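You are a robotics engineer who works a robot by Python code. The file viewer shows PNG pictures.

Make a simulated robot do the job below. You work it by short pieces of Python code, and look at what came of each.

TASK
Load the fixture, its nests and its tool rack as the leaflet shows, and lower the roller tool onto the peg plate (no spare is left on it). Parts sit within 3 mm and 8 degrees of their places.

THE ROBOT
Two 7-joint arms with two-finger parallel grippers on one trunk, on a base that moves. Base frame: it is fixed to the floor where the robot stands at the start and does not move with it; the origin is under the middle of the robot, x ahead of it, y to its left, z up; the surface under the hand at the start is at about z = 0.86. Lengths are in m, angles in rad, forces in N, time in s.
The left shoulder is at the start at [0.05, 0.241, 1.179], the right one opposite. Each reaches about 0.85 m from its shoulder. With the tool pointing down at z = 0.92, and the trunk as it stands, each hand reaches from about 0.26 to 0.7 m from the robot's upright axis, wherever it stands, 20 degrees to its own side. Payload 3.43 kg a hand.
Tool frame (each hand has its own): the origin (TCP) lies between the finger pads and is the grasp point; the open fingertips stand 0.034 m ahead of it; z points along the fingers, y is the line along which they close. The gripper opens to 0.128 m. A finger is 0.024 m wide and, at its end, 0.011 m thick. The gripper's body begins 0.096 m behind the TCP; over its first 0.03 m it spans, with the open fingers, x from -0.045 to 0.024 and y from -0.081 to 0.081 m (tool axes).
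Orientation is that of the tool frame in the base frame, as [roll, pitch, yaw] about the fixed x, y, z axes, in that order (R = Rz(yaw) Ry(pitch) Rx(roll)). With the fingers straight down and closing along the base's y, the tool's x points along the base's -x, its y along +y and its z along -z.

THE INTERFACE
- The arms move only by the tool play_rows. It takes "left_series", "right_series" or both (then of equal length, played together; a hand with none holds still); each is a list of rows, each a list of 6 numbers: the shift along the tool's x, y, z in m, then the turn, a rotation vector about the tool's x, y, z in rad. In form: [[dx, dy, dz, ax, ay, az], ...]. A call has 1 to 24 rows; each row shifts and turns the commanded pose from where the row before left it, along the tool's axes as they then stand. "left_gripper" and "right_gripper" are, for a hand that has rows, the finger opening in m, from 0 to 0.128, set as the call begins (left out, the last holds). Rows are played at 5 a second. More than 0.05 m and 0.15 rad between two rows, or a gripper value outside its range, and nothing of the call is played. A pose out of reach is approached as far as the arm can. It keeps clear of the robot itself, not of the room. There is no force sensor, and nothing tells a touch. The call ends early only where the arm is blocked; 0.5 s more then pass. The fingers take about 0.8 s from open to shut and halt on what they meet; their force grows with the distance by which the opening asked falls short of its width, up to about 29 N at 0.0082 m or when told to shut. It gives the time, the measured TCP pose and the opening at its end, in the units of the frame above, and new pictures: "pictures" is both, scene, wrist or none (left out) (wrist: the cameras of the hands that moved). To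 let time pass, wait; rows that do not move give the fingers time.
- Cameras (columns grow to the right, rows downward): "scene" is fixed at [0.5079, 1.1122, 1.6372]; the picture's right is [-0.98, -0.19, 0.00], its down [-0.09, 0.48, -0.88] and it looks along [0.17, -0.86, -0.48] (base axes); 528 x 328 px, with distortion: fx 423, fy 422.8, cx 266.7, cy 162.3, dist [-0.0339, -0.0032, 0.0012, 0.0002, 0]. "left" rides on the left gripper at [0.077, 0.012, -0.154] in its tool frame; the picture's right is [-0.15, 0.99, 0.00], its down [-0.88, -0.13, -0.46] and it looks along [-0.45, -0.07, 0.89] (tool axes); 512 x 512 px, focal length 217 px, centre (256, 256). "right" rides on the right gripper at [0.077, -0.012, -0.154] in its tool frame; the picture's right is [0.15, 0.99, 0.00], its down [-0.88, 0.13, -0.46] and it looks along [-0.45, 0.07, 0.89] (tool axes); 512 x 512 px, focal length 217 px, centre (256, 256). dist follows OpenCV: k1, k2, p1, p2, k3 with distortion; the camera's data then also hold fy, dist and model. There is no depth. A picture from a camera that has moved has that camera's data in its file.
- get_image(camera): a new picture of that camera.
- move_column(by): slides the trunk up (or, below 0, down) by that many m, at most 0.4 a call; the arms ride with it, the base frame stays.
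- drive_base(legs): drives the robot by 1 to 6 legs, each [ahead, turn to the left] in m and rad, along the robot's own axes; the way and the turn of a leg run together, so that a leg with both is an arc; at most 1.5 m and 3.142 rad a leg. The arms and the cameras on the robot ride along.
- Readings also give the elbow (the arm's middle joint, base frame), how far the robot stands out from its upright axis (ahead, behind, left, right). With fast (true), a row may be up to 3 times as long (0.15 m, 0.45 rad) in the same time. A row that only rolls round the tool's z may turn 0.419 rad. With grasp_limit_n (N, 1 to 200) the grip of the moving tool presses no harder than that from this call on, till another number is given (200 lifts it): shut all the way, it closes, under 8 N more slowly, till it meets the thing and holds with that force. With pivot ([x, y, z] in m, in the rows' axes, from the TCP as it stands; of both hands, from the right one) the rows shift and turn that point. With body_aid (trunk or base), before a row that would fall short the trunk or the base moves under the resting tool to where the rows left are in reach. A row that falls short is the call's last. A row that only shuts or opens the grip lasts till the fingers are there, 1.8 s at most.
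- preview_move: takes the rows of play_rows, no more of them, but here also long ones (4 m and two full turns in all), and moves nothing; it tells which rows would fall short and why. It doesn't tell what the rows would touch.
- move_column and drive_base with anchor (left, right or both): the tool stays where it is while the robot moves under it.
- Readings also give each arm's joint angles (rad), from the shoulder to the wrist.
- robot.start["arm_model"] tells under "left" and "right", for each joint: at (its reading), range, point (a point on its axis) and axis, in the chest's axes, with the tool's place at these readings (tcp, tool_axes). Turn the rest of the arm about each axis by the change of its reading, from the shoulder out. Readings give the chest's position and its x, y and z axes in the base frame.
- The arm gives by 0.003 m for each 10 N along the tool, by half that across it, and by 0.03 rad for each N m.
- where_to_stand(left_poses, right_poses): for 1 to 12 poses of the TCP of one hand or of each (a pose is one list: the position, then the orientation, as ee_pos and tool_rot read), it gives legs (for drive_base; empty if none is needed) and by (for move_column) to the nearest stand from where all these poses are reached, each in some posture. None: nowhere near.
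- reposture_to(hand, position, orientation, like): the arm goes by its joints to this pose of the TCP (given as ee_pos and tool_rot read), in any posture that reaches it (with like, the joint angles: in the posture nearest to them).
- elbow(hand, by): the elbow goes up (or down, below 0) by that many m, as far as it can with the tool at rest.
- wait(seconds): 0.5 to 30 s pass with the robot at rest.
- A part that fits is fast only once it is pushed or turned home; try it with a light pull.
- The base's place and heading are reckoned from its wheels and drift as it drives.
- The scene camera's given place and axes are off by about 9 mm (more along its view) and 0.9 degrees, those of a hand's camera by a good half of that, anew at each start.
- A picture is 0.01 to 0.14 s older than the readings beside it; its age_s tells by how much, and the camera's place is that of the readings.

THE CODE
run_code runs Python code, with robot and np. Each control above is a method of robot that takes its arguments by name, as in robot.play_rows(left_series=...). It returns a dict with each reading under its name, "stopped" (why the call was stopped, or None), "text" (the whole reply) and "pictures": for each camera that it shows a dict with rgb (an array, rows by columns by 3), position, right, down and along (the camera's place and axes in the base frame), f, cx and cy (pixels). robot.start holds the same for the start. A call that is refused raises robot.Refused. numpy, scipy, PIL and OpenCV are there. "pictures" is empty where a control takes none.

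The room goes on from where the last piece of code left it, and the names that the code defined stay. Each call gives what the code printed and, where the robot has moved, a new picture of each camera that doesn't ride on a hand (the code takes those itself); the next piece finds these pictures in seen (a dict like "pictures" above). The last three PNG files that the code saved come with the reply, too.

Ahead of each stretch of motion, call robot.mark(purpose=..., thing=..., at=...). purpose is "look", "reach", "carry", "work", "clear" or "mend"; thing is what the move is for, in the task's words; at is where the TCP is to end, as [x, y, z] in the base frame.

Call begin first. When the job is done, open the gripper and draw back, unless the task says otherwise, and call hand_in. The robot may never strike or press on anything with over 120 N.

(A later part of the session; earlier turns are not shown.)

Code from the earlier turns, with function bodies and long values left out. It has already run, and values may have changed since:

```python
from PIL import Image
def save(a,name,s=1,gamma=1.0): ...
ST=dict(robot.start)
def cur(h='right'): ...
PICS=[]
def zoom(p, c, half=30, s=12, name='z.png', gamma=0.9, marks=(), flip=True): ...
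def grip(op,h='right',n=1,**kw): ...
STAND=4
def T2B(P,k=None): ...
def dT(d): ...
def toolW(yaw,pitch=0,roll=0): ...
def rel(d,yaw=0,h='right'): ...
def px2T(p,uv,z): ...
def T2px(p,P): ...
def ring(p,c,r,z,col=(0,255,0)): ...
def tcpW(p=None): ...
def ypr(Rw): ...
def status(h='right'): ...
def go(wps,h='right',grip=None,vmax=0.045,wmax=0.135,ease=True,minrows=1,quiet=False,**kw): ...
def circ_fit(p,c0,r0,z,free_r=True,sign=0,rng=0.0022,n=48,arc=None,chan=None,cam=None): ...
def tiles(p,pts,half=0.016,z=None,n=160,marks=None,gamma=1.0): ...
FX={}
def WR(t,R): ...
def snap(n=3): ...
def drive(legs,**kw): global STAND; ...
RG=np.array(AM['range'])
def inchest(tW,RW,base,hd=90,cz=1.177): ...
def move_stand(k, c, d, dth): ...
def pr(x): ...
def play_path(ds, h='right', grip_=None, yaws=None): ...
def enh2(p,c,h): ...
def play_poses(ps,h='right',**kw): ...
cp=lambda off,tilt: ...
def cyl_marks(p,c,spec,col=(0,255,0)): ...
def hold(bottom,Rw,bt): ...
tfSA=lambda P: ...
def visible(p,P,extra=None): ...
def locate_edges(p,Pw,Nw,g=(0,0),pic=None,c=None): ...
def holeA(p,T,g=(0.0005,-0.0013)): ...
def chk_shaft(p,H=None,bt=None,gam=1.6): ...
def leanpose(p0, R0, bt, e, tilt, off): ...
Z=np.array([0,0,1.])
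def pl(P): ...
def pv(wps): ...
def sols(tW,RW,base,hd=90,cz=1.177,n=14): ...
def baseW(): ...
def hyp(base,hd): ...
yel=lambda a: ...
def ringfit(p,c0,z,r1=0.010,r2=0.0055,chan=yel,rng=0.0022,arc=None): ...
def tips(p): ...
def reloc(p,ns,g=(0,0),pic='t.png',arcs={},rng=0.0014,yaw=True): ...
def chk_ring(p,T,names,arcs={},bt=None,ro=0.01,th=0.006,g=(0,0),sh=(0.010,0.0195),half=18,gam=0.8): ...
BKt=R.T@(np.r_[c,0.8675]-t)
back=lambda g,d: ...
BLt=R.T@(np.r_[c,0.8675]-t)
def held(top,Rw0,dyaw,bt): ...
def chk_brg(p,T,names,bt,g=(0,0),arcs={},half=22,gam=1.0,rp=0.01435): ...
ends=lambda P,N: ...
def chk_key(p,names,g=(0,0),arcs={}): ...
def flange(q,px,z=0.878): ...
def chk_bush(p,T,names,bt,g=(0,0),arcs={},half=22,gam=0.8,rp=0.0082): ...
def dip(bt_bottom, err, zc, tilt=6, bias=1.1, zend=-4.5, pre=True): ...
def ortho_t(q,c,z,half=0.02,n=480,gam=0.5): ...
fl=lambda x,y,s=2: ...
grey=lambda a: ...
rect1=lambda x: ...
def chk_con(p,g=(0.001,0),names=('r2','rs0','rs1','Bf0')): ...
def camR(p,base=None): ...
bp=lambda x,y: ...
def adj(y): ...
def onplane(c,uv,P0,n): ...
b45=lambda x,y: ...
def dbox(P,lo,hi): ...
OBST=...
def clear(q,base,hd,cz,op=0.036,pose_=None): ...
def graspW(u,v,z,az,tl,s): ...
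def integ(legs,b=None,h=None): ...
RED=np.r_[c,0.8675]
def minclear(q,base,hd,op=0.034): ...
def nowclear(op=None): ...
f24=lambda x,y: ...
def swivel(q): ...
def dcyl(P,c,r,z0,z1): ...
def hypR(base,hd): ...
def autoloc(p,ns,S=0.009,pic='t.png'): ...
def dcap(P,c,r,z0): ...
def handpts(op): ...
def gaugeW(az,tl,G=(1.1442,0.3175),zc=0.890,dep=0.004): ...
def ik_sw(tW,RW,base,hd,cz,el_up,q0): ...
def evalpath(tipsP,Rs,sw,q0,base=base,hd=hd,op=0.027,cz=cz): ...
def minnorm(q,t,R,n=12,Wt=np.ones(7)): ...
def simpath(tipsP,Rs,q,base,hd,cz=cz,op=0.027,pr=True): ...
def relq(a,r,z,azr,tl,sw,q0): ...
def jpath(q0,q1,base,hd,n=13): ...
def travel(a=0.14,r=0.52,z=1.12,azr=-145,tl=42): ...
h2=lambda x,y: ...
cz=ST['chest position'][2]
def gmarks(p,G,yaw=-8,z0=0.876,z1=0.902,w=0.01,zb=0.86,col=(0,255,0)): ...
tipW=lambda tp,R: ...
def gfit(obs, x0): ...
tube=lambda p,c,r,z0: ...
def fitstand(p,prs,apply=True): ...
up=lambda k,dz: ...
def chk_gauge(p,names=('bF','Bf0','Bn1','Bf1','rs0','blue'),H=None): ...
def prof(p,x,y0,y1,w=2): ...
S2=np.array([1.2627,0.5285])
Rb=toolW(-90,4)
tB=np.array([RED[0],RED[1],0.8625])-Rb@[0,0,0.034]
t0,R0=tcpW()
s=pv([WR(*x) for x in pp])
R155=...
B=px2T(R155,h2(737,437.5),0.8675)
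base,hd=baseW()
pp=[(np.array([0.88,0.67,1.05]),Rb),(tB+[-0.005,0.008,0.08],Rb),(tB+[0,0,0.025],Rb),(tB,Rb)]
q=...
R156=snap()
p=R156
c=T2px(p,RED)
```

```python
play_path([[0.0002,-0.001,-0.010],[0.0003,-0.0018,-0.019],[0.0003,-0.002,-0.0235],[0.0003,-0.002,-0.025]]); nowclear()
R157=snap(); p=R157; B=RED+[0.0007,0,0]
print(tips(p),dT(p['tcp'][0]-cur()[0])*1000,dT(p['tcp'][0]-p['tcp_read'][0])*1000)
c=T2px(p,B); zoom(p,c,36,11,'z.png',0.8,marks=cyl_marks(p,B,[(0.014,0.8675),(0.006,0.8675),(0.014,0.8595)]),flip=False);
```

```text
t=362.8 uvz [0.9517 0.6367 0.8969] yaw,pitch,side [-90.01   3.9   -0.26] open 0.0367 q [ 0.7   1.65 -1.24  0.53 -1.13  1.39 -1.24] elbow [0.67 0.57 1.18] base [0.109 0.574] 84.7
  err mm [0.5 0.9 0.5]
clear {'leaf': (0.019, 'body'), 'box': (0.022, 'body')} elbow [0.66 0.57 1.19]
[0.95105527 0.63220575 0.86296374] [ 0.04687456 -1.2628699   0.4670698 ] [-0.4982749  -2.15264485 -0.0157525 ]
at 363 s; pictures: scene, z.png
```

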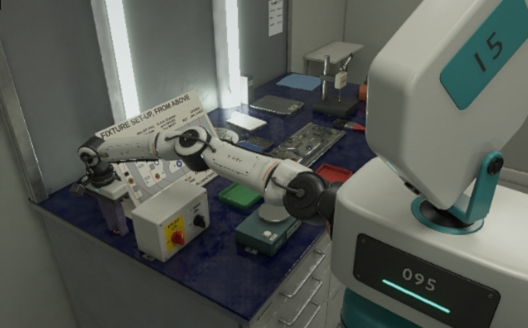

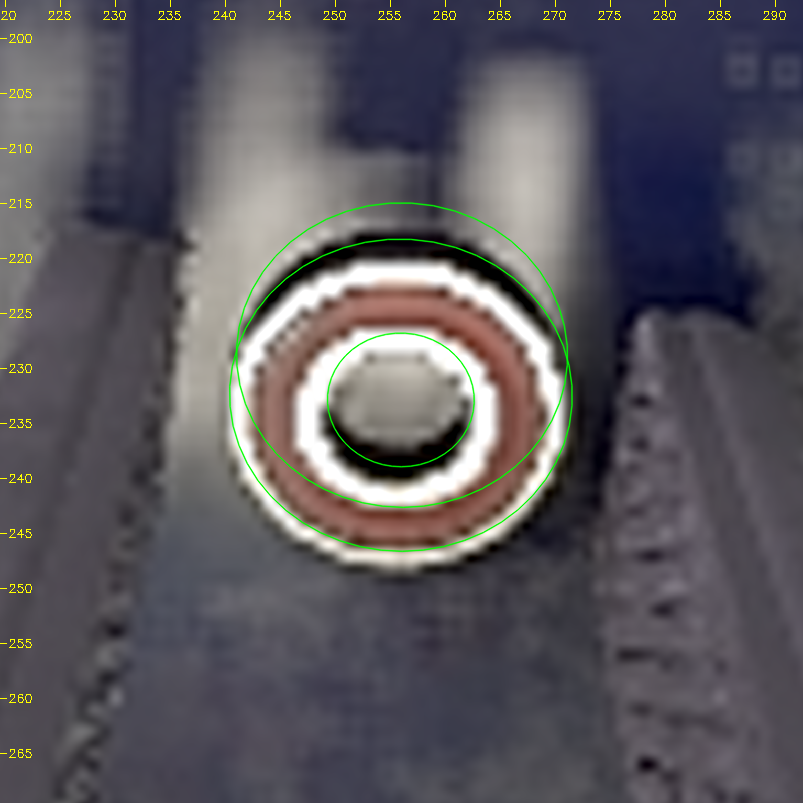

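```python
c=[]
for p,k in PICS:
    if 'tcp' in p and 0.0255<p.get('open',0)<0.0285 and abs(ypr(tcpW(p)[1])[1])<12: c.append(p); print(p['id'],p['open'],tips(p).round(4),ypr(tcpW(p)[1]))
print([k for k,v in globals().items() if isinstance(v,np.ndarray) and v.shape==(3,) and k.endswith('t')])
Image.fromarray(np.hstack([zoom(p,(256,234),24,8,None,0.8,flip=False) for p in(R157,c[0],c[-1])])).save('z.png')
```

```text
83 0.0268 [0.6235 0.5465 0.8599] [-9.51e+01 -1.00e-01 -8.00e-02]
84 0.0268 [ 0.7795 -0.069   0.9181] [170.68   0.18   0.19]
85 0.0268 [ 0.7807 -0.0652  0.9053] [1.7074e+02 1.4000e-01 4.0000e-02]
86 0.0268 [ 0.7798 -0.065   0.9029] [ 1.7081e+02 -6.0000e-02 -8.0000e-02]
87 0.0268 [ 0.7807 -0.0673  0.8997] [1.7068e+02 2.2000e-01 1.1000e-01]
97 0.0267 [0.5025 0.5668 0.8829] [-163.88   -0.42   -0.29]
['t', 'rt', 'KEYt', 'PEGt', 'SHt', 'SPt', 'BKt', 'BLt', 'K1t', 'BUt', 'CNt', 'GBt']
at 363 s; pictures: z.png
```

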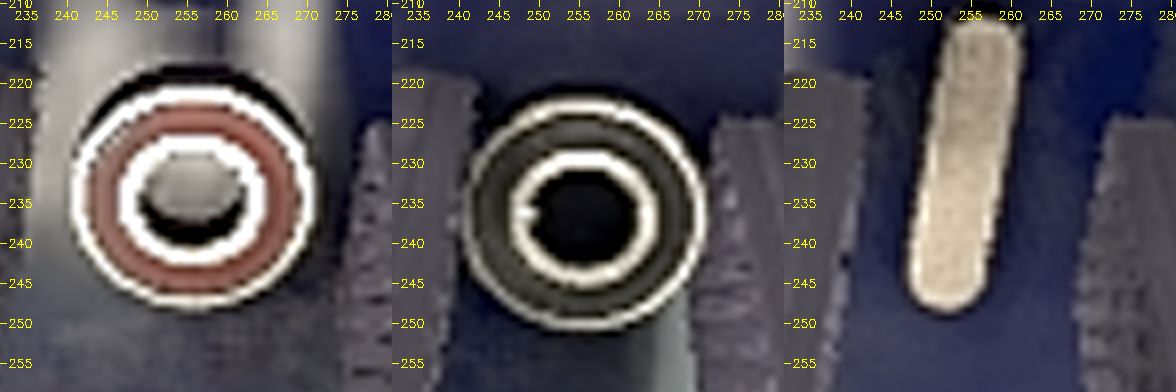

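```python
grip(0.0)
R158=snap(); p=R158; print(tips(p),ypr(tcpW(p)[1]),BLt,BKt)
redc=lambda a:a[...,0]-0.5*(a[...,1]+a[...,2])
def brgfit(p,P):
    o=[circ_fit(p,P,r0,P[2],rng=0.0012,chan=redc) for r0 in(0.0082,0.0118)]; print([(x[0].round(4),round(x[1],4)) for x in o]); return np.r_[(o[0][0]+o[1][0])/2,P[2]]
P=px2T(p,(255.5,234.3),tips(p)[2]+0.0045); P=brgfit(p,P); P=brgfit(p,P)
t,R=tcpW(p); RBt=R.T@(P-t); print(RBt)
c=T2px(p,P); zoom(p,c,30,12,'z.png',0.8,marks=cyl_marks(p,P,[(0.014,P[2]),(0.006,P[2]),(0.014,P[2]-0.008)]),flip=False);
```

```text
opening 0.027 t 363.5
[0.95103184 0.63219154 0.86286935] [-90.08   3.92  -0.24] [-0.00802815  0.00053717  0.03023108] [0.00027521 0.00045849 0.02635623]
[(array([0.9514, 0.6336]), np.float64(0.0081)), (array([0.9513, 0.6335]), np.float64(0.0121))]
[(array([0.9514, 0.6336]), np.float64(0.0081)), (array([0.9513, 0.6335]), np.float64(0.0121))]
[0.00104757 0.00031063 0.02941637]
at 364 s; pictures: scene, z.png
```

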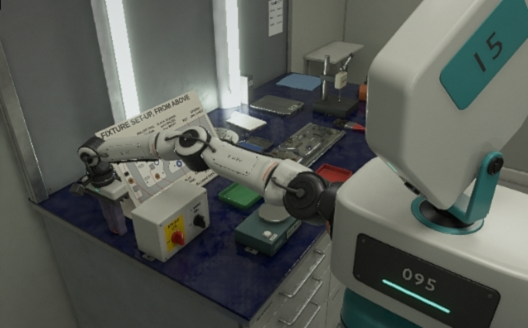

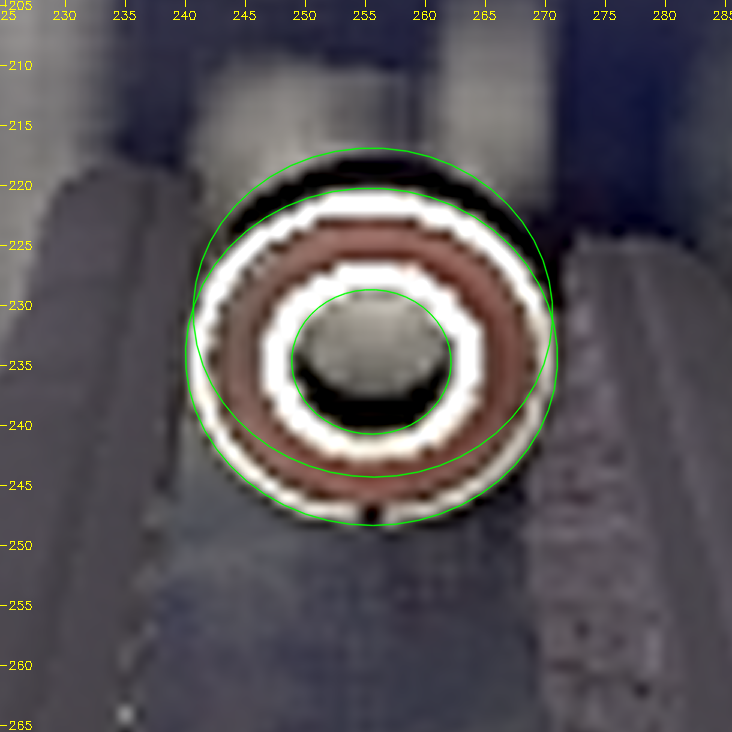

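```python
big=FX['big'][0]
robot.mark(purpose="carry",thing="red bearing",at=[float(x) for x in T2B(big+[0,0.002,0.034])])
ok=go([WR(tB+[-0.001,0.004,0.04],Rb),WR(tB+[-0.01,0.02,0.11],Rb),WR([0.885,0.69,1.055],Rb),WR([0.755,0.715,1.07],toolW(-95,4))])
p=snap(1); P=tcpW(p)[0]+tcpW(p)[1]@RBt; print(((brgfit(p,P)-P)*1000).round(1),p['open'])
if ok and p['open']>0.025:
    b,h=baseW(); legs=[[-0.30,float(np.radians(90-h))],[-0.66,0]]; integ(legs); r=drive(legs); print(r['stopped'])
    R159=snap(); save(R159['rgb'],'r.png',2,0.85)
```

```text
t=365.8 uvz [0.7538 0.7152 1.0699] yaw,pitch,side [-95.27   4.13  -0.15] open 0.027 q [ 0.93  2.13 -0.89  1.67 -1.26  1.72 -0.34] elbow [0.62 0.47 1.28] base [0.109 0.574] 84.7
  rows 9 err mm [-1.2  0.2 -0.1] deg [-0.11  0.16 -0.27]
[(array([0.7546, 0.7125]), np.float64(0.0082)), (array([0.7545, 0.7126]), np.float64(0.0122))]
[ 0.1 -0.1  0. ] 0.027
  -> [0.095 0.274] 90.0
  -> [ 0.095 -0.386] 90.0
t=371.1 uvz [ 0.7205 -0.1901  1.0702] yaw,pitch,side [-89.71   4.24  -0.09] open 0.027 q [ 0.93  2.13 -0.89  1.67 -1.26  1.72 -0.34] elbow [ 0.61 -0.45  1.28] base [ 0.092 -0.39 ] 89.8
None
at 371 s; pictures: scene, r.png
```

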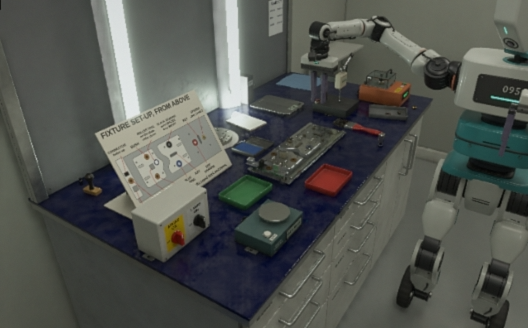

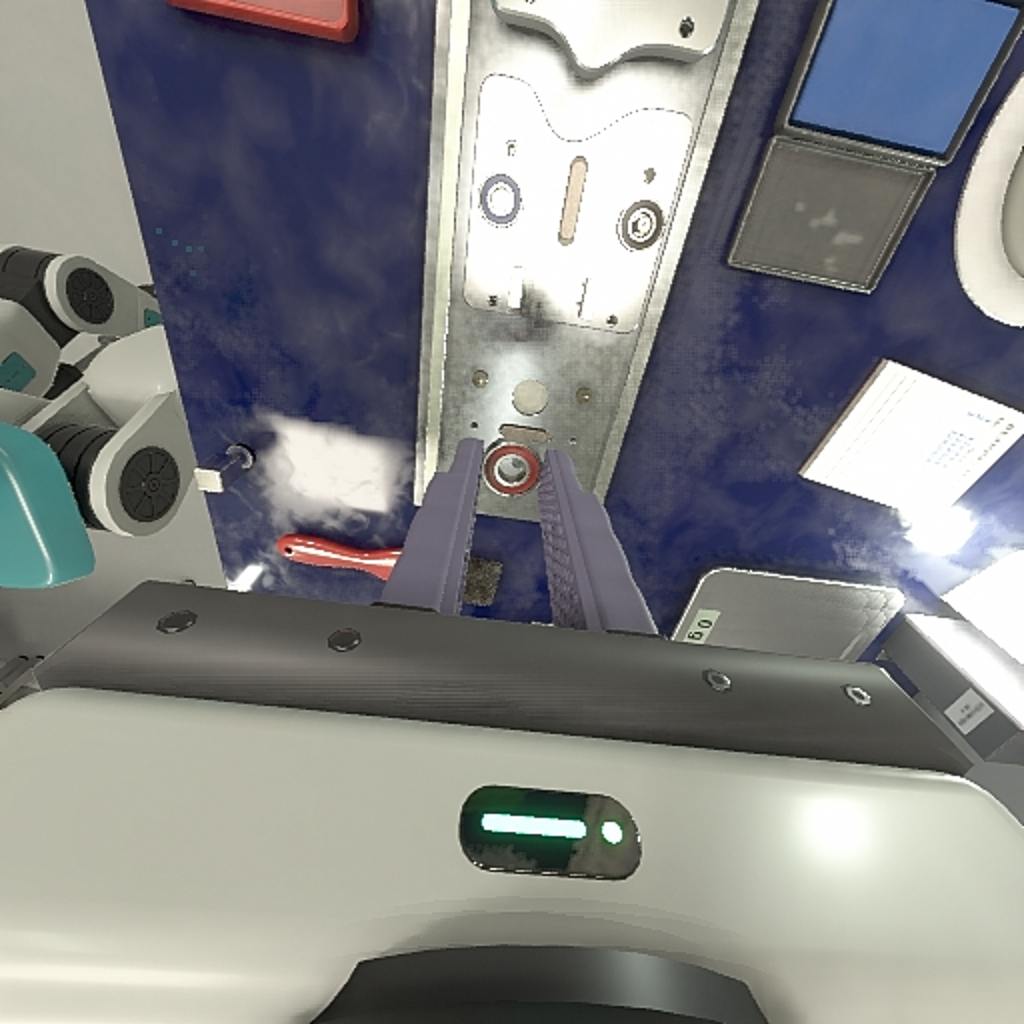

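```python
fitstand(R159,[(h2(584,395),FX['f4'][0]),(h2(480,378),FX['n4'][0]),(h2(573,441),FX['s1'][0]),(h2(474,425),FX['s2'][0]),(h2(493,301),FX['An3'][0]),(h2(612,319),FX['Af3'][0]),(h2(501,199),FX['blue'][0])]); status()
p=R159; c,r,e=circ_fit(p,px2T(p,h2(530,397),0.873),0.0143,0.873,rng=0.002); print(c,r,big)
zoom(p,h2(530,400),36,12,'z.png',1.0,marks=[ring(p,big,0.0143,0.873,(255,0,0))],flip=False);
```

```text
shift [-2.2 16.7] deg -0.68 res [[-0.4, -0.7], [-0.5, -0.5], [0.7, 1.4], [0.6, 1.0], [-0.5, 0.6], [-0.0, -1.5], [0.1, -0.3]]
t=371.1 uvz [ 0.7181 -0.1733  1.0702] yaw,pitch,side [-9.04e+01  4.24e+00 -9.00e-02] open 0.027 q [ 0.93  2.13 -0.89  1.67 -1.26  1.72 -0.34] elbow [ 0.6  -0.43  1.28] base [ 0.087 -0.366] 89.2
[ 0.73237303 -0.18963787] 0.014318554790357698 [ 0.7335 -0.1885  0.873 ]
at 371 s; pictures: z.png
```

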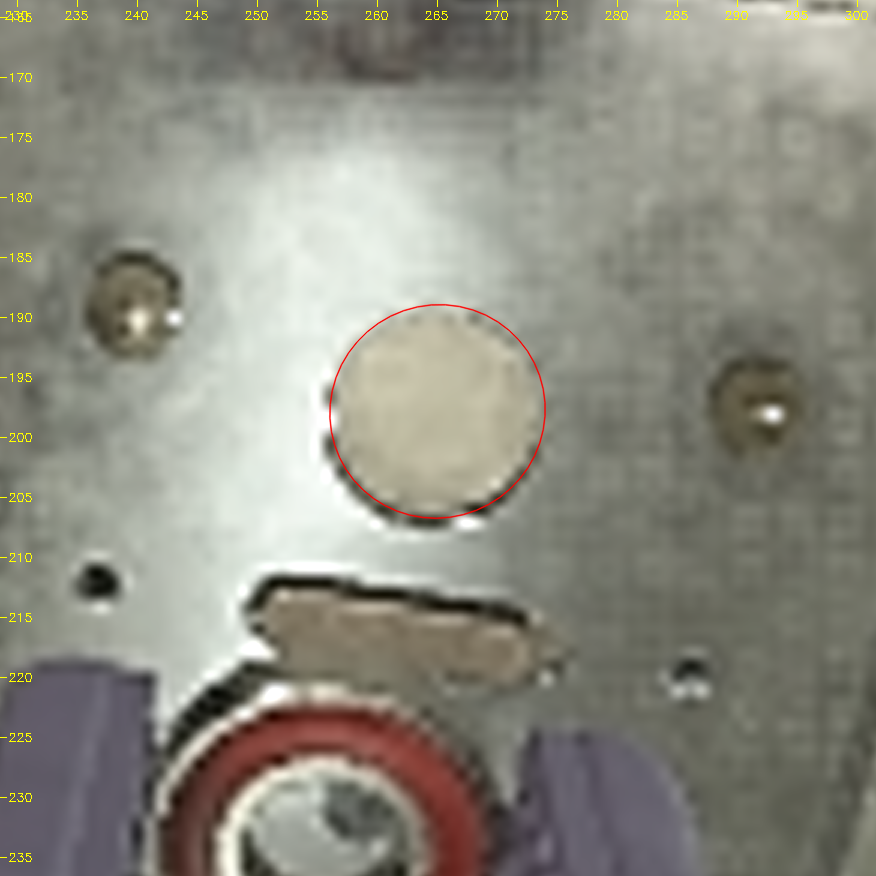

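```python
BG=np.array([0.7326,-0.1896,0.873]); Rb2=toolW(-90.7,3.95)
ok=go([hold(BG+[-0.002,0.002,0.07],Rb2,RBt),hold(BG+[0,0,0.018],Rb2,RBt)])
R160=snap(); p=R160; t,R=tcpW(p); P=t+R@RBt; print(P,dT(p['tcp'][0]-cur()[0])*1000,((brgfit(p,P)-P)*1000).round(1))
c=T2px(p,P); mk=[ring(p,BG,0.0143,0.873,(255,0,0))]+cyl_marks(p,P,[(0.014,P[2]),(0.014,P[2]-0.008)])
Image.fromarray(np.hstack([zoom(p,c,28,9,None,1.0,marks=mk,flip=False),zoom(p,c,28,9,None,1.0,flip=False)])).save('z.png'); zoom(p,(256,225),90,5,'r.png',1.0,flip=False);
```

```text
t=372.5 uvz [ 0.732  -0.1882  0.9201] yaw,pitch,side [-90.89   3.9    0.21] open 0.027 q [ 0.98  2.08 -1.35  1.72 -1.36  1.29 -0.35] elbow [ 0.61 -0.43  1.25] base [ 0.087 -0.367] 89.2
  rows 5 err mm [-0.3  0.4 -0.3] deg [ 0.05 -0.21 -0.19]
[(array([ 0.7333, -0.1892]), np.float64(0.0082)), (array([ 0.7334, -0.1892]), np.float64(0.012))]
[ 0.73332956 -0.18923232  0.8918113 ] [0.6484724  0.33799086 0.8113414 ] [0. 0. 0.]
at 373 s; pictures: scene, z.png, r.png
```

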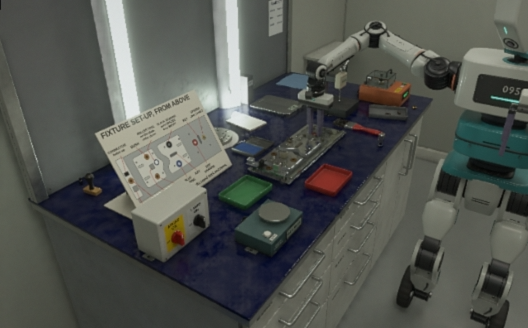

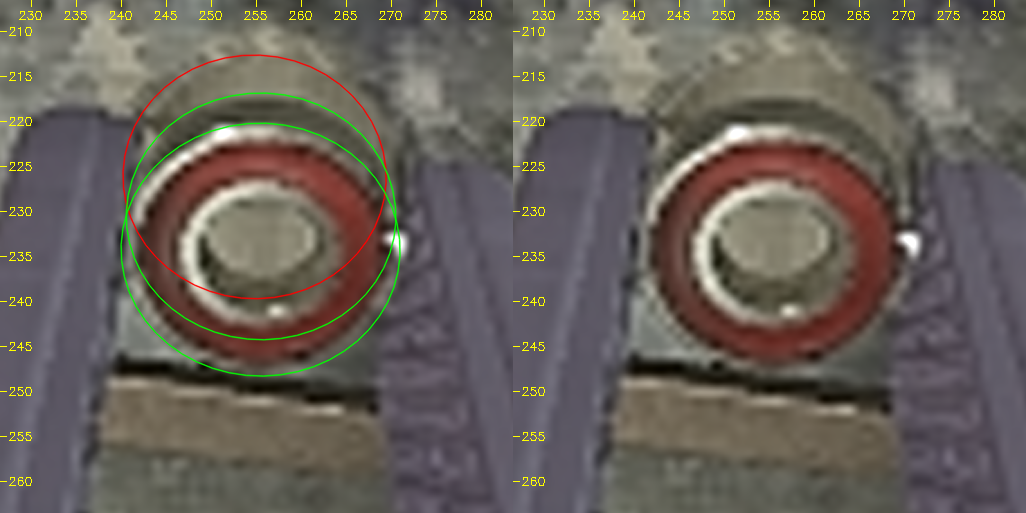

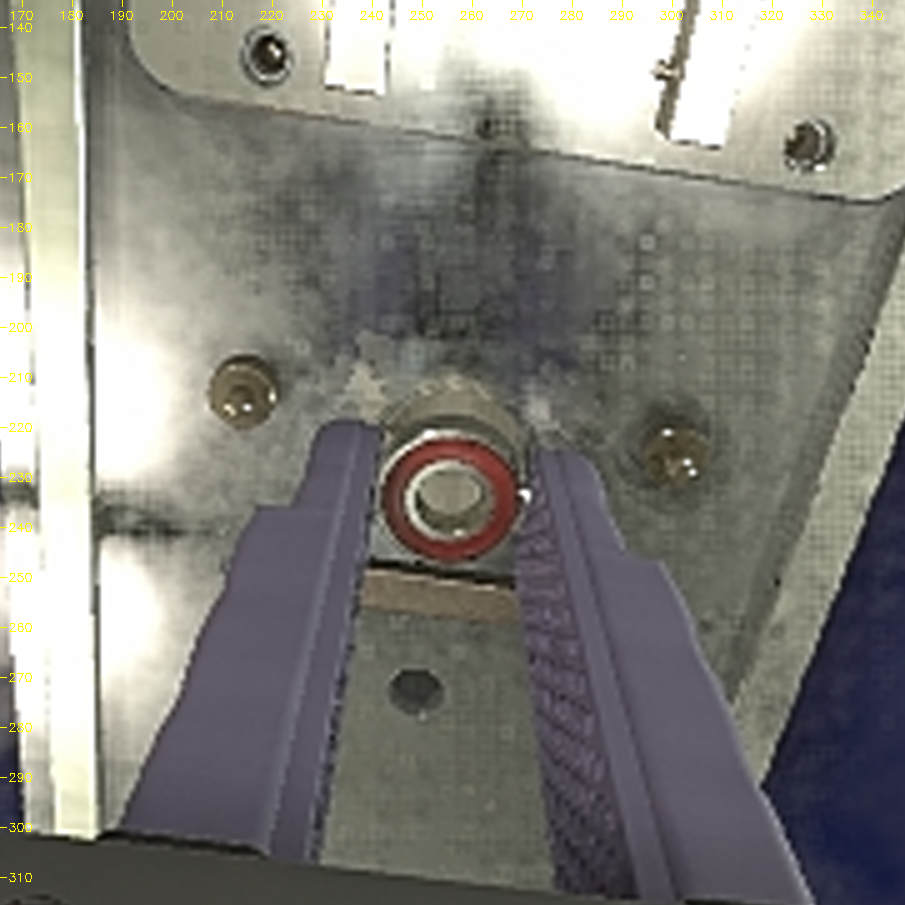

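```python
def lm(p,ks=('n4','f4','An3','Af3','sh'),g=(0,0)):
    o={}
    for k in ks:
        P,r,sg=FX[k]; c,rr,e=circ_fit(p,P[:2]+g,r,P[2],rng=0.002); c,rr,e=circ_fit(p,c,r,P[2],rng=0.0013); o[k]=c; print('  ',k,((c-P[:2])*1000).round(1),round(rr,4))
    return o
print('159'); a=lm(R159,('n4','f4','An3','Af3')); print('160'); b=lm(R160,g=(0.0008,0.001))
c,r,e=circ_fit(R160,BG[:2]+[0.001,0.002],0.0143,0.873,rng=0.0015,arc=(10,170),free_r=False); print(c,r)
Image.fromarray(tiles(R160,[np.r_[b[k],FX[k][0][2]] for k in b]+[np.r_[c,0.873]],half=0.02,n=200,marks=[(b[k],FX[k][1]) for k in b]+[(c,0.0143)],gamma=1.3)).save('t.png')
```

```text
159
   n4 [0.4 0. ] 0.0067
   f4 [-0.2  0.9] 0.0063
   An3 [ 1.1 -0.2] 0.0032
   Af3 [0.6 0.7] 0.0034
160
   n4 [2.  0.3] 0.0069
   f4 [0.1 2.1] 0.0061
   An3 [1.6 0.6] 0.0026
   Af3 [1.1 0.5] 0.0038
   sh [1.  0.7] 0.0062
[ 0.73388651 -0.18651046] 0.0143
at 373 s; pictures: t.png
```

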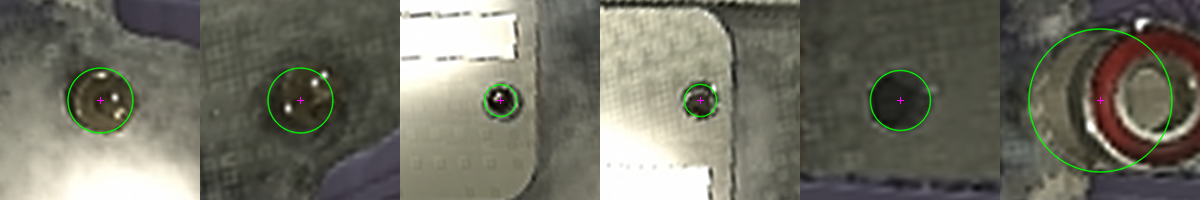

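```python
play_path([[0.0003,0.0015,-0.0045],[0.0005,0.0021,-0.0075]])
R161=snap(); p=R161; t,R=tcpW(p); P=t+R@RBt; print(P,dT(p['tcp'][0]-cur()[0])*1000)
b2=lm(p,g=(0.0008,0.001)); d=np.mean([b2[k]-b[k] for k in b],0); H=np.r_[np.array([0.7337,-0.1882])+d,0.873]; print(d,((P-H)*1000-[0,0,8]).round(1))
c=T2px(p,P); mk=[ring(p,H,0.0143,0.873,(255,0,0))]+cyl_marks(p,P,[(0.014,P[2]),(0.014,P[2]-0.008)])
Image.fromarray(np.hstack([zoom(p,c+[0,-4],24,11,None,1.0,marks=mk,flip=False),zoom(p,c+[0,-4],24,11,None,1.0,flip=False)])).save('z.png')
```

```text
t=373.4 uvz [ 0.7328 -0.1859  0.9139] yaw,pitch,side [-90.83   4.01   0.21] open 0.027 q [ 0.97  2.07 -1.36  1.72 -1.36  1.27 -0.35] elbow [ 0.61 -0.43  1.25] base [ 0.087 -0.367] 89.2
  err mm [-0.   0.6  1. ]
[ 0.73521822 -0.1875451   0.88409499] [2.04882588 0.02043454 0.59193703]
   n4 [3.1 0.4] 0.0069
   f4 [2.  0.5] 0.0054
   An3 [ 0.9 -0.8] 0.0029
   Af3 [1.7 0.7] 0.0036
   sh [1.7 0.8] 0.0061
[ 0.00073146 -0.00052895] [0.8 1.2 3.1]
at 373 s; pictures: scene, z.png
```

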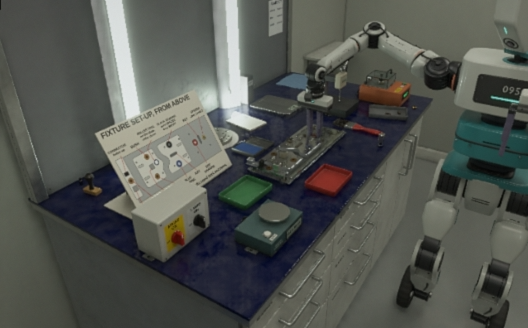

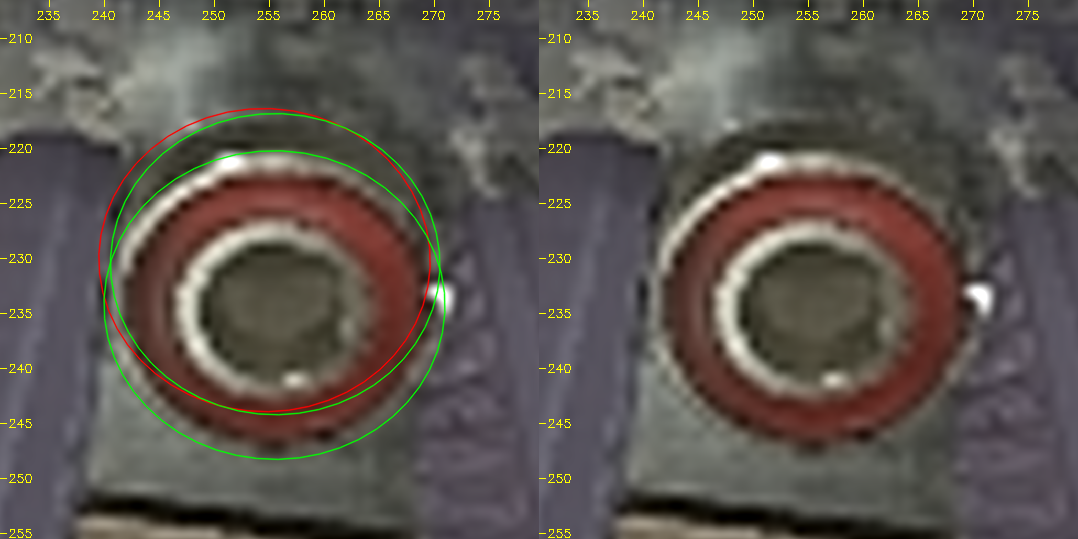

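```python
RBb=RBt+tcpW()[1].T@[0,0,-0.008]
pc,Rc=cur('right'); err=np.array([0.6,1.6]); n=np.linalg.norm(err); e=np.r_[-err/n,0]; zc=-3.1
L=lambda tl,d,z:leanpose(pc,Rc,RBb,e,tl,(e*(d+n)+Z*(z+zc))/1000)
play_poses([L(2,-n,0.7),L(3.5,-n*0.85,-0.1),L(3.5,-n*0.3,-0.7),L(3.5,0.5,-1.0),L(3.5,1.1,-1.2),L(1.75,1.1,-1.7),L(0,0.9,-2.1),L(0,0.4,-2.4)])
R162=snap(); p=R162; t,R=tcpW(p); P=t+R@RBt; print(P,dT(p['tcp'][0]-cur()[0])*1000,((brgfit(p,P)-P)*1000).round(1))
b3=lm(p,g=(0.001,0.001)); d=np.mean([b3[k]-b[k] for k in b],0); H=np.r_[np.array([0.7337,-0.1882])+d,0.873]; print(d,((P-H)*1000-[0,0,8]).round(1))
c=T2px(p,P); mk=[ring(p,H,0.0143,0.873,(255,0,0))]+cyl_marks(p,P,[(0.014,P[2]),(0.014,P[2]-0.008)])
Image.fromarray(np.hstack([zoom(p,c+[0,-4],24,11,None,1.0,marks=mk,flip=False),zoom(p,c+[0,-4],24,11,None,1.0,flip=False)])).save('z.png')
```

```text
t=375.0 uvz [ 0.7335 -0.1888  0.9095] yaw,pitch,side [-9.101e+01  3.900e+00  9.000e-02] open 0.027 q [ 0.96  2.07 -1.38  1.72 -1.36  1.25 -0.35] elbow [ 0.61 -0.43  1.25] base [ 0.087 -0.367] 89.2
  err mm [ 1.4 -0.3  2.1]
[(array([ 0.7335, -0.19  ]), np.float64(0.0081)), (array([ 0.7336, -0.19  ]), np.float64(0.012))]
[ 0.73349891 -0.18996665  0.87844255] [ 1.12803357 -0.46917894  0.44165437] [ 0.1 -0.   0. ]
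   n4 [2.1 0.3] 0.0071
   f4 [0.7 0.3] 0.0059
   An3 [1.6 0.4] 0.0025
   Af3 [0.5 0.7] 0.0037
   sh [0.7 1.2] 0.0059
[-5.0145194e-05 -2.6619664e-04] [-0.2 -1.5 -2.6]
at 375 s; pictures: scene, z.png
```

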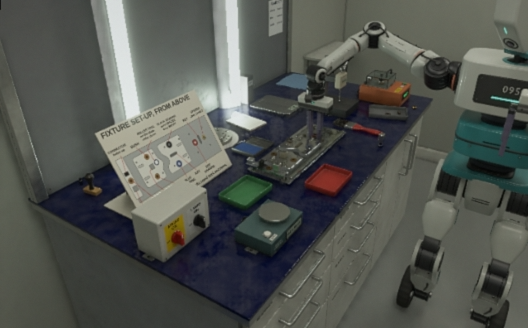

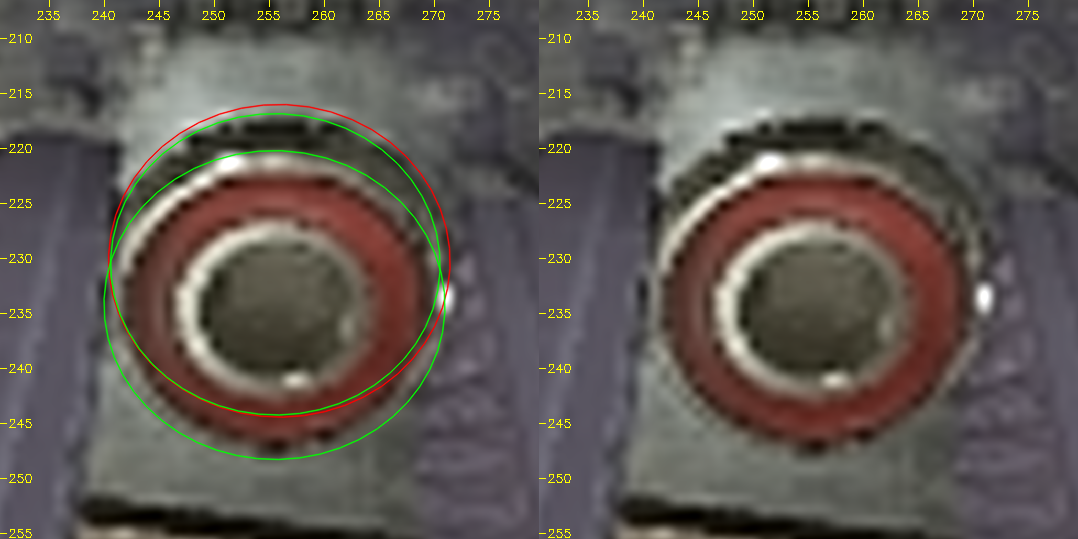

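```python
robot.mark(purpose="clear",thing="red bearing",at=[float(x) for x in T2B([0.72,-0.17,1.0])])
grip(0.034)
R163=snap(); p=R163; print(tips(p))
b4=lm(p,g=(0.001,0.001)); d=np.mean([b4[k]-b[k] for k in b],0); print(d)
for z in(0.877,0.879,0.881): print(z,brgfit(p,np.array([0.7335,-0.1895,z])).round(4))
Image.fromarray(np.hstack([zoom(q,c+[0,-4],24,11,None,1.0,flip=False) for q in(R162,R163)])).save('z.png')
```

```text
opening 0.0342 t 376.4
[ 0.73319583 -0.19069628  0.87412177]
   n4 [2.5 0.1] 0.0068
   f4 [ 1.  -0.4] 0.0056
   An3 [2.3 0.3] 0.0025
   Af3 [1.3 0.6] 0.0037
   sh [1.5 0.9] 0.0061
[ 0.00054338 -0.0005603 ]
[(array([ 0.7344, -0.1897]), np.float64(0.0081)), (array([ 0.7344, -0.1896]), np.float64(0.0119))]
0.877 [ 0.7344 -0.1896  0.877 ]
[(array([ 0.7343, -0.1888]), np.float64(0.0081)), (array([ 0.7343, -0.1888]), np.float64(0.0118))]
0.879 [ 0.7343 -0.1888  0.879 ]
[(array([ 0.7341, -0.188 ]), np.float64(0.008)), (array([ 0.7341, -0.188 ]), np.float64(0.0117))]
0.881 [ 0.7341 -0.188   0.881 ]
at 376 s; pictures: scene, z.png
```

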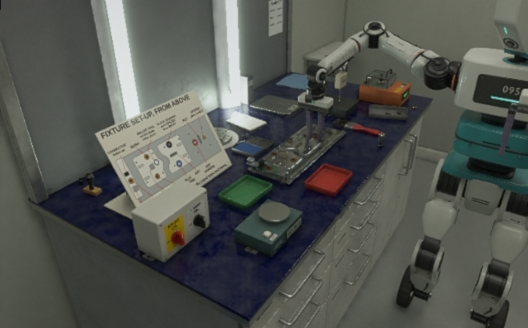

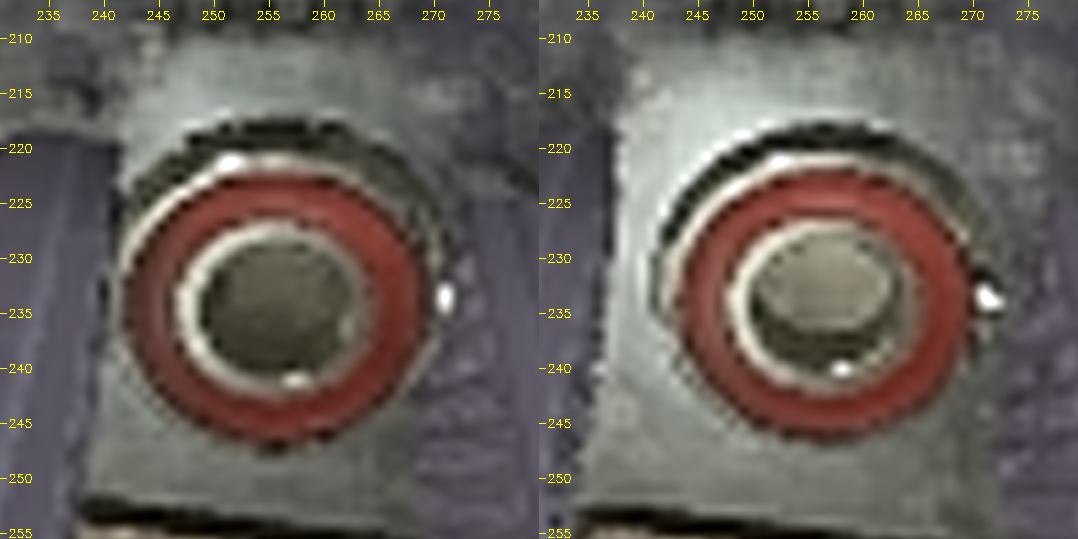

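```python
print('room wall',px2T(R156,h2(705,318),0.0).round(3),px2T(R156,h2(835,5),0.0).round(3),px2T(R155,h2(752,335),0.0).round(3))
OBST['room']=lambda P:dbox(P,[1.33,0.6,0],[1.6,2.0,2.2])
bE=(0.477,0.97); qn=np.array(ST['right_joint angles'])
for hE,sw in((60,105),(55,105),(50,110)):
    tS,RS=graspW(S2[0],S2[1],0.8665,-22,28,0.003)
    tI=tS+[-0.03,0.05,0.115]; qI,e=ik_sw(tI,RS,bE,hE,cz,sw,np.array([-0.3,2.2,-1.4,1.3,0.6,0.5,-0.6])); print(hE,'look-in',tI.round(3),qI.round(2),round(swivel(qI)),round(e,4),minclear(qI,bE,hE,0.021))
    q=qI
    for d in([-0.008,0.01,0.08],[-0.003,0.002,0.035],[0,0,0]):
        a,b_=inchest(tS+d,RS,bE,hE,cz); q=minnorm(q,a,b_); print('    ',q.round(2),round(swivel(q)),{k:v for k,v in clear(q,bE,hE,cz,0.021)[0].items() if v[0]<0.04})
    for a,r,z,azr,tl in((0.20,0.56,1.11,-82,28),(0.12,0.58,1.10,-70,20),(0.25,0.54,1.11,-60,20)):
        R=toolW(azr-180,-tl); aa,bb=inchest([a,-r,z],R,(0,0),0,cz); qm=minnorm(qn,aa,bb,n=16); print('  ',(a,r,z,azr,tl),'by rows: sw',round(swivel(qm)),qm.round(2),jpath(np.clip(qm,RG[:,0],RG[:,1]),qI,bE,hE),min((minclear(qm,bE,h)[:2] for h in(0,15,25,35,45)),key=lambda x:x[1][0]))
```

```text
room wall [1.379 0.658 0.   ] [1.411 1.152 0.   ] [1.38  0.648 0.   ]
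60 look-in [1.225 0.582 1.017] [-0.18  2.34 -1.69  1.39  0.66  0.56 -0.65] 105 0.0 ('wall', (0.038, 'fing'), 0.043, array([0.93, 0.8 , 1.37]))
     [-0.13  2.15 -1.76  1.16  0.67  0.61 -0.65] 106 {'wall': (0.016, 'fing'), 'post': (0.031, 'body')}
     [-0.09  2.04 -1.76  1.09  0.68  0.56 -0.68] 105 {'wall': (0.011, 'fing'), 'post': (0.03, 'body'), 'stamp': (0.032, 'fing')}
     [-0.07  1.95 -1.76  1.04  0.69  0.52 -0.69] 105 {'leaf': (0.03, 'fore'), 'wall': (0.008, 'fing'), 'post': (0.029, 'body'), 'stamp': (0.02, 'fing')}
   (0.2, 0.56, 1.11, -82, 28) by rows: sw 25 [ 0.82  2.5  -0.7   2.3  -1.41  1.38  1.53] (np.float64(0.127), np.float64(0.058), ('wall', (0.036, 'fing'))) ('leaf', (0.054, 'fing'))
   (0.12, 0.58, 1.1, -70, 20) by rows: sw 22 [ 0.98  2.76 -1.    2.23 -1.22  1.24  0.88] (np.float64(0.084), np.float64(0.047), ('wall', (0.036, 'fing'))) ('leaf', (0.05, 'fing'))
   (0.25, 0.54, 1.11, -60, 20) by rows: sw 15 [ 0.85  2.31 -0.64  2.17 -1.32  1.43  1.15] (np.float64(0.131), np.float64(0.068), ('post', (0.035, 'cam'))) ('leaf', (0.058, 'fing'))
55 look-in [1.225 0.582 1.017] [-0.3   2.38 -1.51  1.41  0.64  0.54 -0.6 ] 105 0.0 ('wall', (0.038, 'fing'), 0.043, array([0.93, 0.79, 1.38]))
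     [-0.3   2.19 -1.53  1.19  0.63  0.58 -0.6 ] 105 {'wall': (0.016, 'fing'), 'post': (0.031, 'body')}
     [-0.3   2.08 -1.5   1.13  0.63  0.52 -0.62] 104 {'wall': (0.011, 'fing'), 'post': (0.03, 'body'), 'stamp': (0.032, 'fing')}
     [-0.32  1.99 -1.45  1.08  0.63  0.48 -0.63] 102 {'leaf': (0.028, 'fore'), 'wall': (0.008, 'fing'), 'post': (0.029, 'body'), 'stamp': (0.02, 'fing')}
   (0.2, 0.56, 1.11, -82, 28) by rows: sw 25 [ 0.82  2.5  -0.7   2.3  -1.41  1.38  1.53] (np.float64(0.119), np.float64(0.048), ('wall', (0.036, 'fing'))) ('leaf', (0.054, 'fing'))
   (0.12, 0.58, 1.1, -70, 20) by rows: sw 22 [ 0.98  2.76 -1.    2.23 -1.22  1.24  0.88] (np.float64(0.074), np.float64(0.035), ('leaf', (0.036, 'body'))) ('leaf', (0.05, 'fing'))
   (0.25, 0.54, 1.11, -60, 20) by rows: sw 15 [ 0.85  2.31 -0.64  2.17 -1.32  1.43  1.15] (np.float64(0.121), np.float64(0.057), ('wall', (0.036, 'fing'))) ('leaf', (0.058, 'fing'))
50 look-in [1.225 0.582 1.017] [-0.48  2.45 -1.37  1.42  0.75  0.57 -0.62] 110 0.0 ('wall', (0.038, 'fing'), 0.043, array([0.93, 0.8 , 1.37]))
     [-0.53  2.26 -1.35  1.2   0.74  0.6  -0.62] 110 {'wall': (0.016, 'fing'), 'post': (0.031, 'body')}
     [-0.57  2.15 -1.28  1.15  0.73  0.53 -0.63] 108 {'wall': (0.011, 'fing'), 'post': (0.03, 'body'), 'stamp': (0.032, 'fing')}
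     [-0.62  2.07 -1.19  1.1   0.72  0.48 -0.64] 106 {'leaf': (0.028, 'fore'), 'wall': (0.008, 'fing'), 'post': (0.029, 'body'), 'stamp': (0.02, 'fing')}
   (0.2, 0.56, 1.11, -82, 28) by rows: sw 25 [ 0.82  2.5  -0.7   2.3  -1.41  1.38  1.53] (np.float64(0.115), np.float64(0.04), ('leaf', (0.032, 'body'))) ('leaf', (0.054, 'fing'))
   (0.12, 0.58, 1.1, -70, 20) by rows: sw 22 [ 0.98  2.76 -1.    2.23 -1.22  1.24  0.88] (np.float64(0.066), np.float64(0.023), ('leaf', (0.021, 'body'))) ('leaf', (0.05, 'fing'))
   (0.25, 0.54, 1.11, -60, 20) by rows: sw 15 [ 0.85  2.31 -0.64  2.17 -1.32  1.43  1.15] (np.float64(0.115), np.float64(0.048), ('wall', (0.036, 'fing'))) ('leaf', (0.058, 'fing'))
at 376 s; pictures: none, as the robot has not moved
```

```python
for hE,dI in((60,[-0.05,0.16,0.13]),(60,[-0.04,0.12,0.11]),(55,[-0.04,0.13,0.11])):
    tI=tS+dI; qI,e=ik_sw(tI,RS,bE,hE,cz,105,np.array([-0.3,2.2,-1.4,1.3,0.6,0.5,-0.6])); print(hE,'look-in',tI.round(3),qI.round(2),round(swivel(qI)),round(e,4),minclear(qI,bE,hE,0.021))
    q=qI
    for d in([-0.025,0.04,0.10],[-0.008,0.008,0.06],[-0.003,0.002,0.03],[0,0,0]):
        a,b_=inchest(tS+d,RS,bE,hE,cz); q=minnorm(q,a,b_); print('    ',q.round(2),round(swivel(q)),{k:v for k,v in clear(q,bE,hE,cz,0.021)[0].items() if v[0]<0.04})
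    for a,r,z,azr,tl in((0.22,0.54,1.11,-82,28),(0.18,0.54,1.09,-75,24)):
        R=toolW(azr-180,-tl); aa,bb=inchest([a,-r,z],R,(0,0),0,cz); qm=minnorm(qn,aa,bb,n=16); print('  ',(a,r,z,azr,tl),'by rows: sw',round(swivel(qm)),qm.round(2),jpath(np.clip(qm,RG[:,0],RG[:,1]),qI,bE,hE),min((minclear(qm,bE,h)[:2] for h in(0,15,25,35,45)),key=lambda x:x[1][0]))
```

```text
60 look-in [1.205 0.692 1.032] [ 0.31  2.49 -1.33  1.69 -0.94  0.55  0.71] 64 0.0059 ('post', (0.048, 'fing'), 0.084, array([0.85, 0.73, 1.4 ]))
     [ 0.65  2.33 -1.59  1.34 -0.9   0.63  0.34] 54 {'wall': (0.033, 'fing')}
     [ 0.79  2.2  -1.71  1.15 -0.88  0.63  0.23] 52 {'wall': (0.016, 'fing'), 'post': (0.031, 'body'), 'stamp': (0.037, 'fing')}
     [ 0.85  2.13 -1.8   1.09 -0.87  0.6   0.2 ] 53 {'leaf': (0.021, 'fore'), 'wall': (0.011, 'fing'), 'post': (0.03, 'body'), 'stamp': (0.029, 'fing')}
     [ 0.92  2.07 -1.89  1.04 -0.85  0.56  0.18] 54 {'leaf': (0.003, 'fore'), 'wall': (0.008, 'fing'), 'post': (0.029, 'body'), 'stamp': (0.02, 'fing')}
   (0.22, 0.54, 1.11, -82, 28) by rows: sw 24 [ 0.77  2.41 -0.6   2.31 -1.41  1.45  1.63] (np.float64(0.058), np.float64(0.012), ('post', (0.048, 'fing'))) ('leaf', (0.069, 'fing'))
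   (0.18, 0.54, 1.09, -75, 24) by rows: sw 24 [ 0.9   2.59 -0.81  2.37 -1.35  1.29  1.36] (np.float64(0.043), np.float64(0.008), ('post', (0.048, 'fing'))) ('leaf', (0.07, 'fing'))
60 look-in [1.215 0.652 1.012] [-0.29  2.48 -1.53  1.62  0.7   0.44 -0.62] 105 0.0 ('post', (0.036, 'fing'), 0.052, array([0.92, 0.85, 1.4 ]))
     [-0.17  2.28 -1.7   1.34  0.68  0.56 -0.67] 105 {'wall': (0.033, 'fing')}
     [-0.12  2.11 -1.75  1.15  0.69  0.58 -0.68] 106 {'wall': (0.016, 'fing'), 'post': (0.031, 'body'), 'stamp': (0.037, 'fing')}
     [-0.11  2.02 -1.76  1.09  0.7   0.55 -0.69] 106 {'leaf': (0.039, 'wrist'), 'wall': (0.011, 'fing'), 'post': (0.03, 'body'), 'stamp': (0.029, 'fing')}
     [-0.09  1.95 -1.76  1.04  0.71  0.52 -0.7 ] 105 {'leaf': (0.03, 'fore'), 'wall': (0.008, 'fing'), 'post': (0.029, 'body'), 'stamp': (0.02, 'fing')}
   (0.22, 0.54, 1.11, -82, 28) by rows: sw 24 [ 0.77  2.41 -0.6   2.31 -1.41  1.45  1.63] (np.float64(0.133), np.float64(0.054), ('post', (0.034, 'fing'))) ('leaf', (0.069, 'fing'))
   (0.18, 0.54, 1.09, -75, 24) by rows: sw 24 [ 0.9   2.59 -0.81  2.37 -1.35  1.29  1.36] (np.float64(0.101), np.float64(0.041), ('post', (0.034, 'fing'))) ('leaf', (0.07, 'fing'))
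55 look-in [1.215 0.662 1.012] [-0.15  2.49 -1.29  1.63 -0.04  0.36  0.02] 89 0.002 ('post', (0.035, 'fing'), 0.06, array([0.89, 0.79, 1.41]))
     [ 0.04  2.31 -1.47  1.37 -0.07  0.47 -0.13] 83 {'wall': (0.033, 'fing')}
     [ 0.1   2.14 -1.52  1.18 -0.07  0.48 -0.18] 82 {'wall': (0.016, 'fing'), 'post': (0.031, 'body'), 'stamp': (0.037, 'fing')}
     [ 0.12  2.06 -1.54  1.13 -0.07  0.46 -0.2 ] 82 {'leaf': (0.033, 'fore'), 'wall': (0.011, 'fing'), 'post': (0.03, 'body'), 'stamp': (0.029, 'fing')}
     [ 0.14  1.98 -1.56  1.08 -0.07  0.43 -0.2 ] 82 {'leaf': (0.018, 'fore'), 'wall': (0.008, 'fing'), 'post': (0.029, 'body'), 'stamp': (0.02, 'fing')}
   (0.22, 0.54, 1.11, -82, 28) by rows: sw 24 [ 0.77  2.41 -0.6   2.31 -1.41  1.45  1.63] (np.float64(0.102), np.float64(0.031), ('post', (0.033, 'fing'))) ('leaf', (0.069, 'fing'))
   (0.18, 0.54, 1.09, -75, 24) by rows: sw 24 [ 0.9   2.59 -0.81  2.37 -1.35  1.29  1.36] (np.float64(0.076), np.float64(0.019), ('post', (0.033, 'fing'))) ('leaf', (0.07, 'fing'))
at 376 s; pictures: none, as the robot has not moved
```

```python
ok=go([rel([0,0,0.04])],quiet=True,ease=False,minrows=2)
robot.mark(purpose="reach",thing="shaft",at=[float(x) for x in T2B(tS)])
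ok=ok and go([rel([-0.03,0.005,0.06]),travel(0.20,0.54,1.095,-85,26)],grip=0.02)
R164=snap(); save(R164['rgb'],'a.png',2,0.85)
if ok:
    b_,h=baseW(); legs=[[float(0.75-b_[1]),float(np.radians(90-h))],[0.3456,-1.571]]; integ(legs); r=drive(legs); print(r['stopped'])
    R165=snap(); save(R165['rgb'],'r.png',2,0.85)
```

```text
t=380.7 uvz [ 0.6308 -0.1736  1.0963] yaw,pitch,side [-1.7581e+02 -2.6130e+01 -1.3000e-01] open 0.0198 q [ 1.    2.32 -0.72  2.35 -1.48  1.62  1.67] elbow [ 0.57 -0.48  1.3 ] base [ 0.087 -0.367] 89.2
  rows 15 err mm [1.1 1.1 1.3] deg [ 0.14 -0.12  0.04]
  -> [0.095 0.75 ] 90.0
  -> [0.315 0.97 ] -0.0
t=390.2 uvz [0.5201 0.4615 1.0972] yaw,pitch,side [ 95.58 -25.96  -0.19] open 0.0198 q [ 1.    2.32 -0.72  2.35 -1.48  1.62  1.68] elbow [0.22 0.52 1.29] base [0.315 0.997] 1.3
None
at 390 s; pictures: scene, a.png, r.png
```

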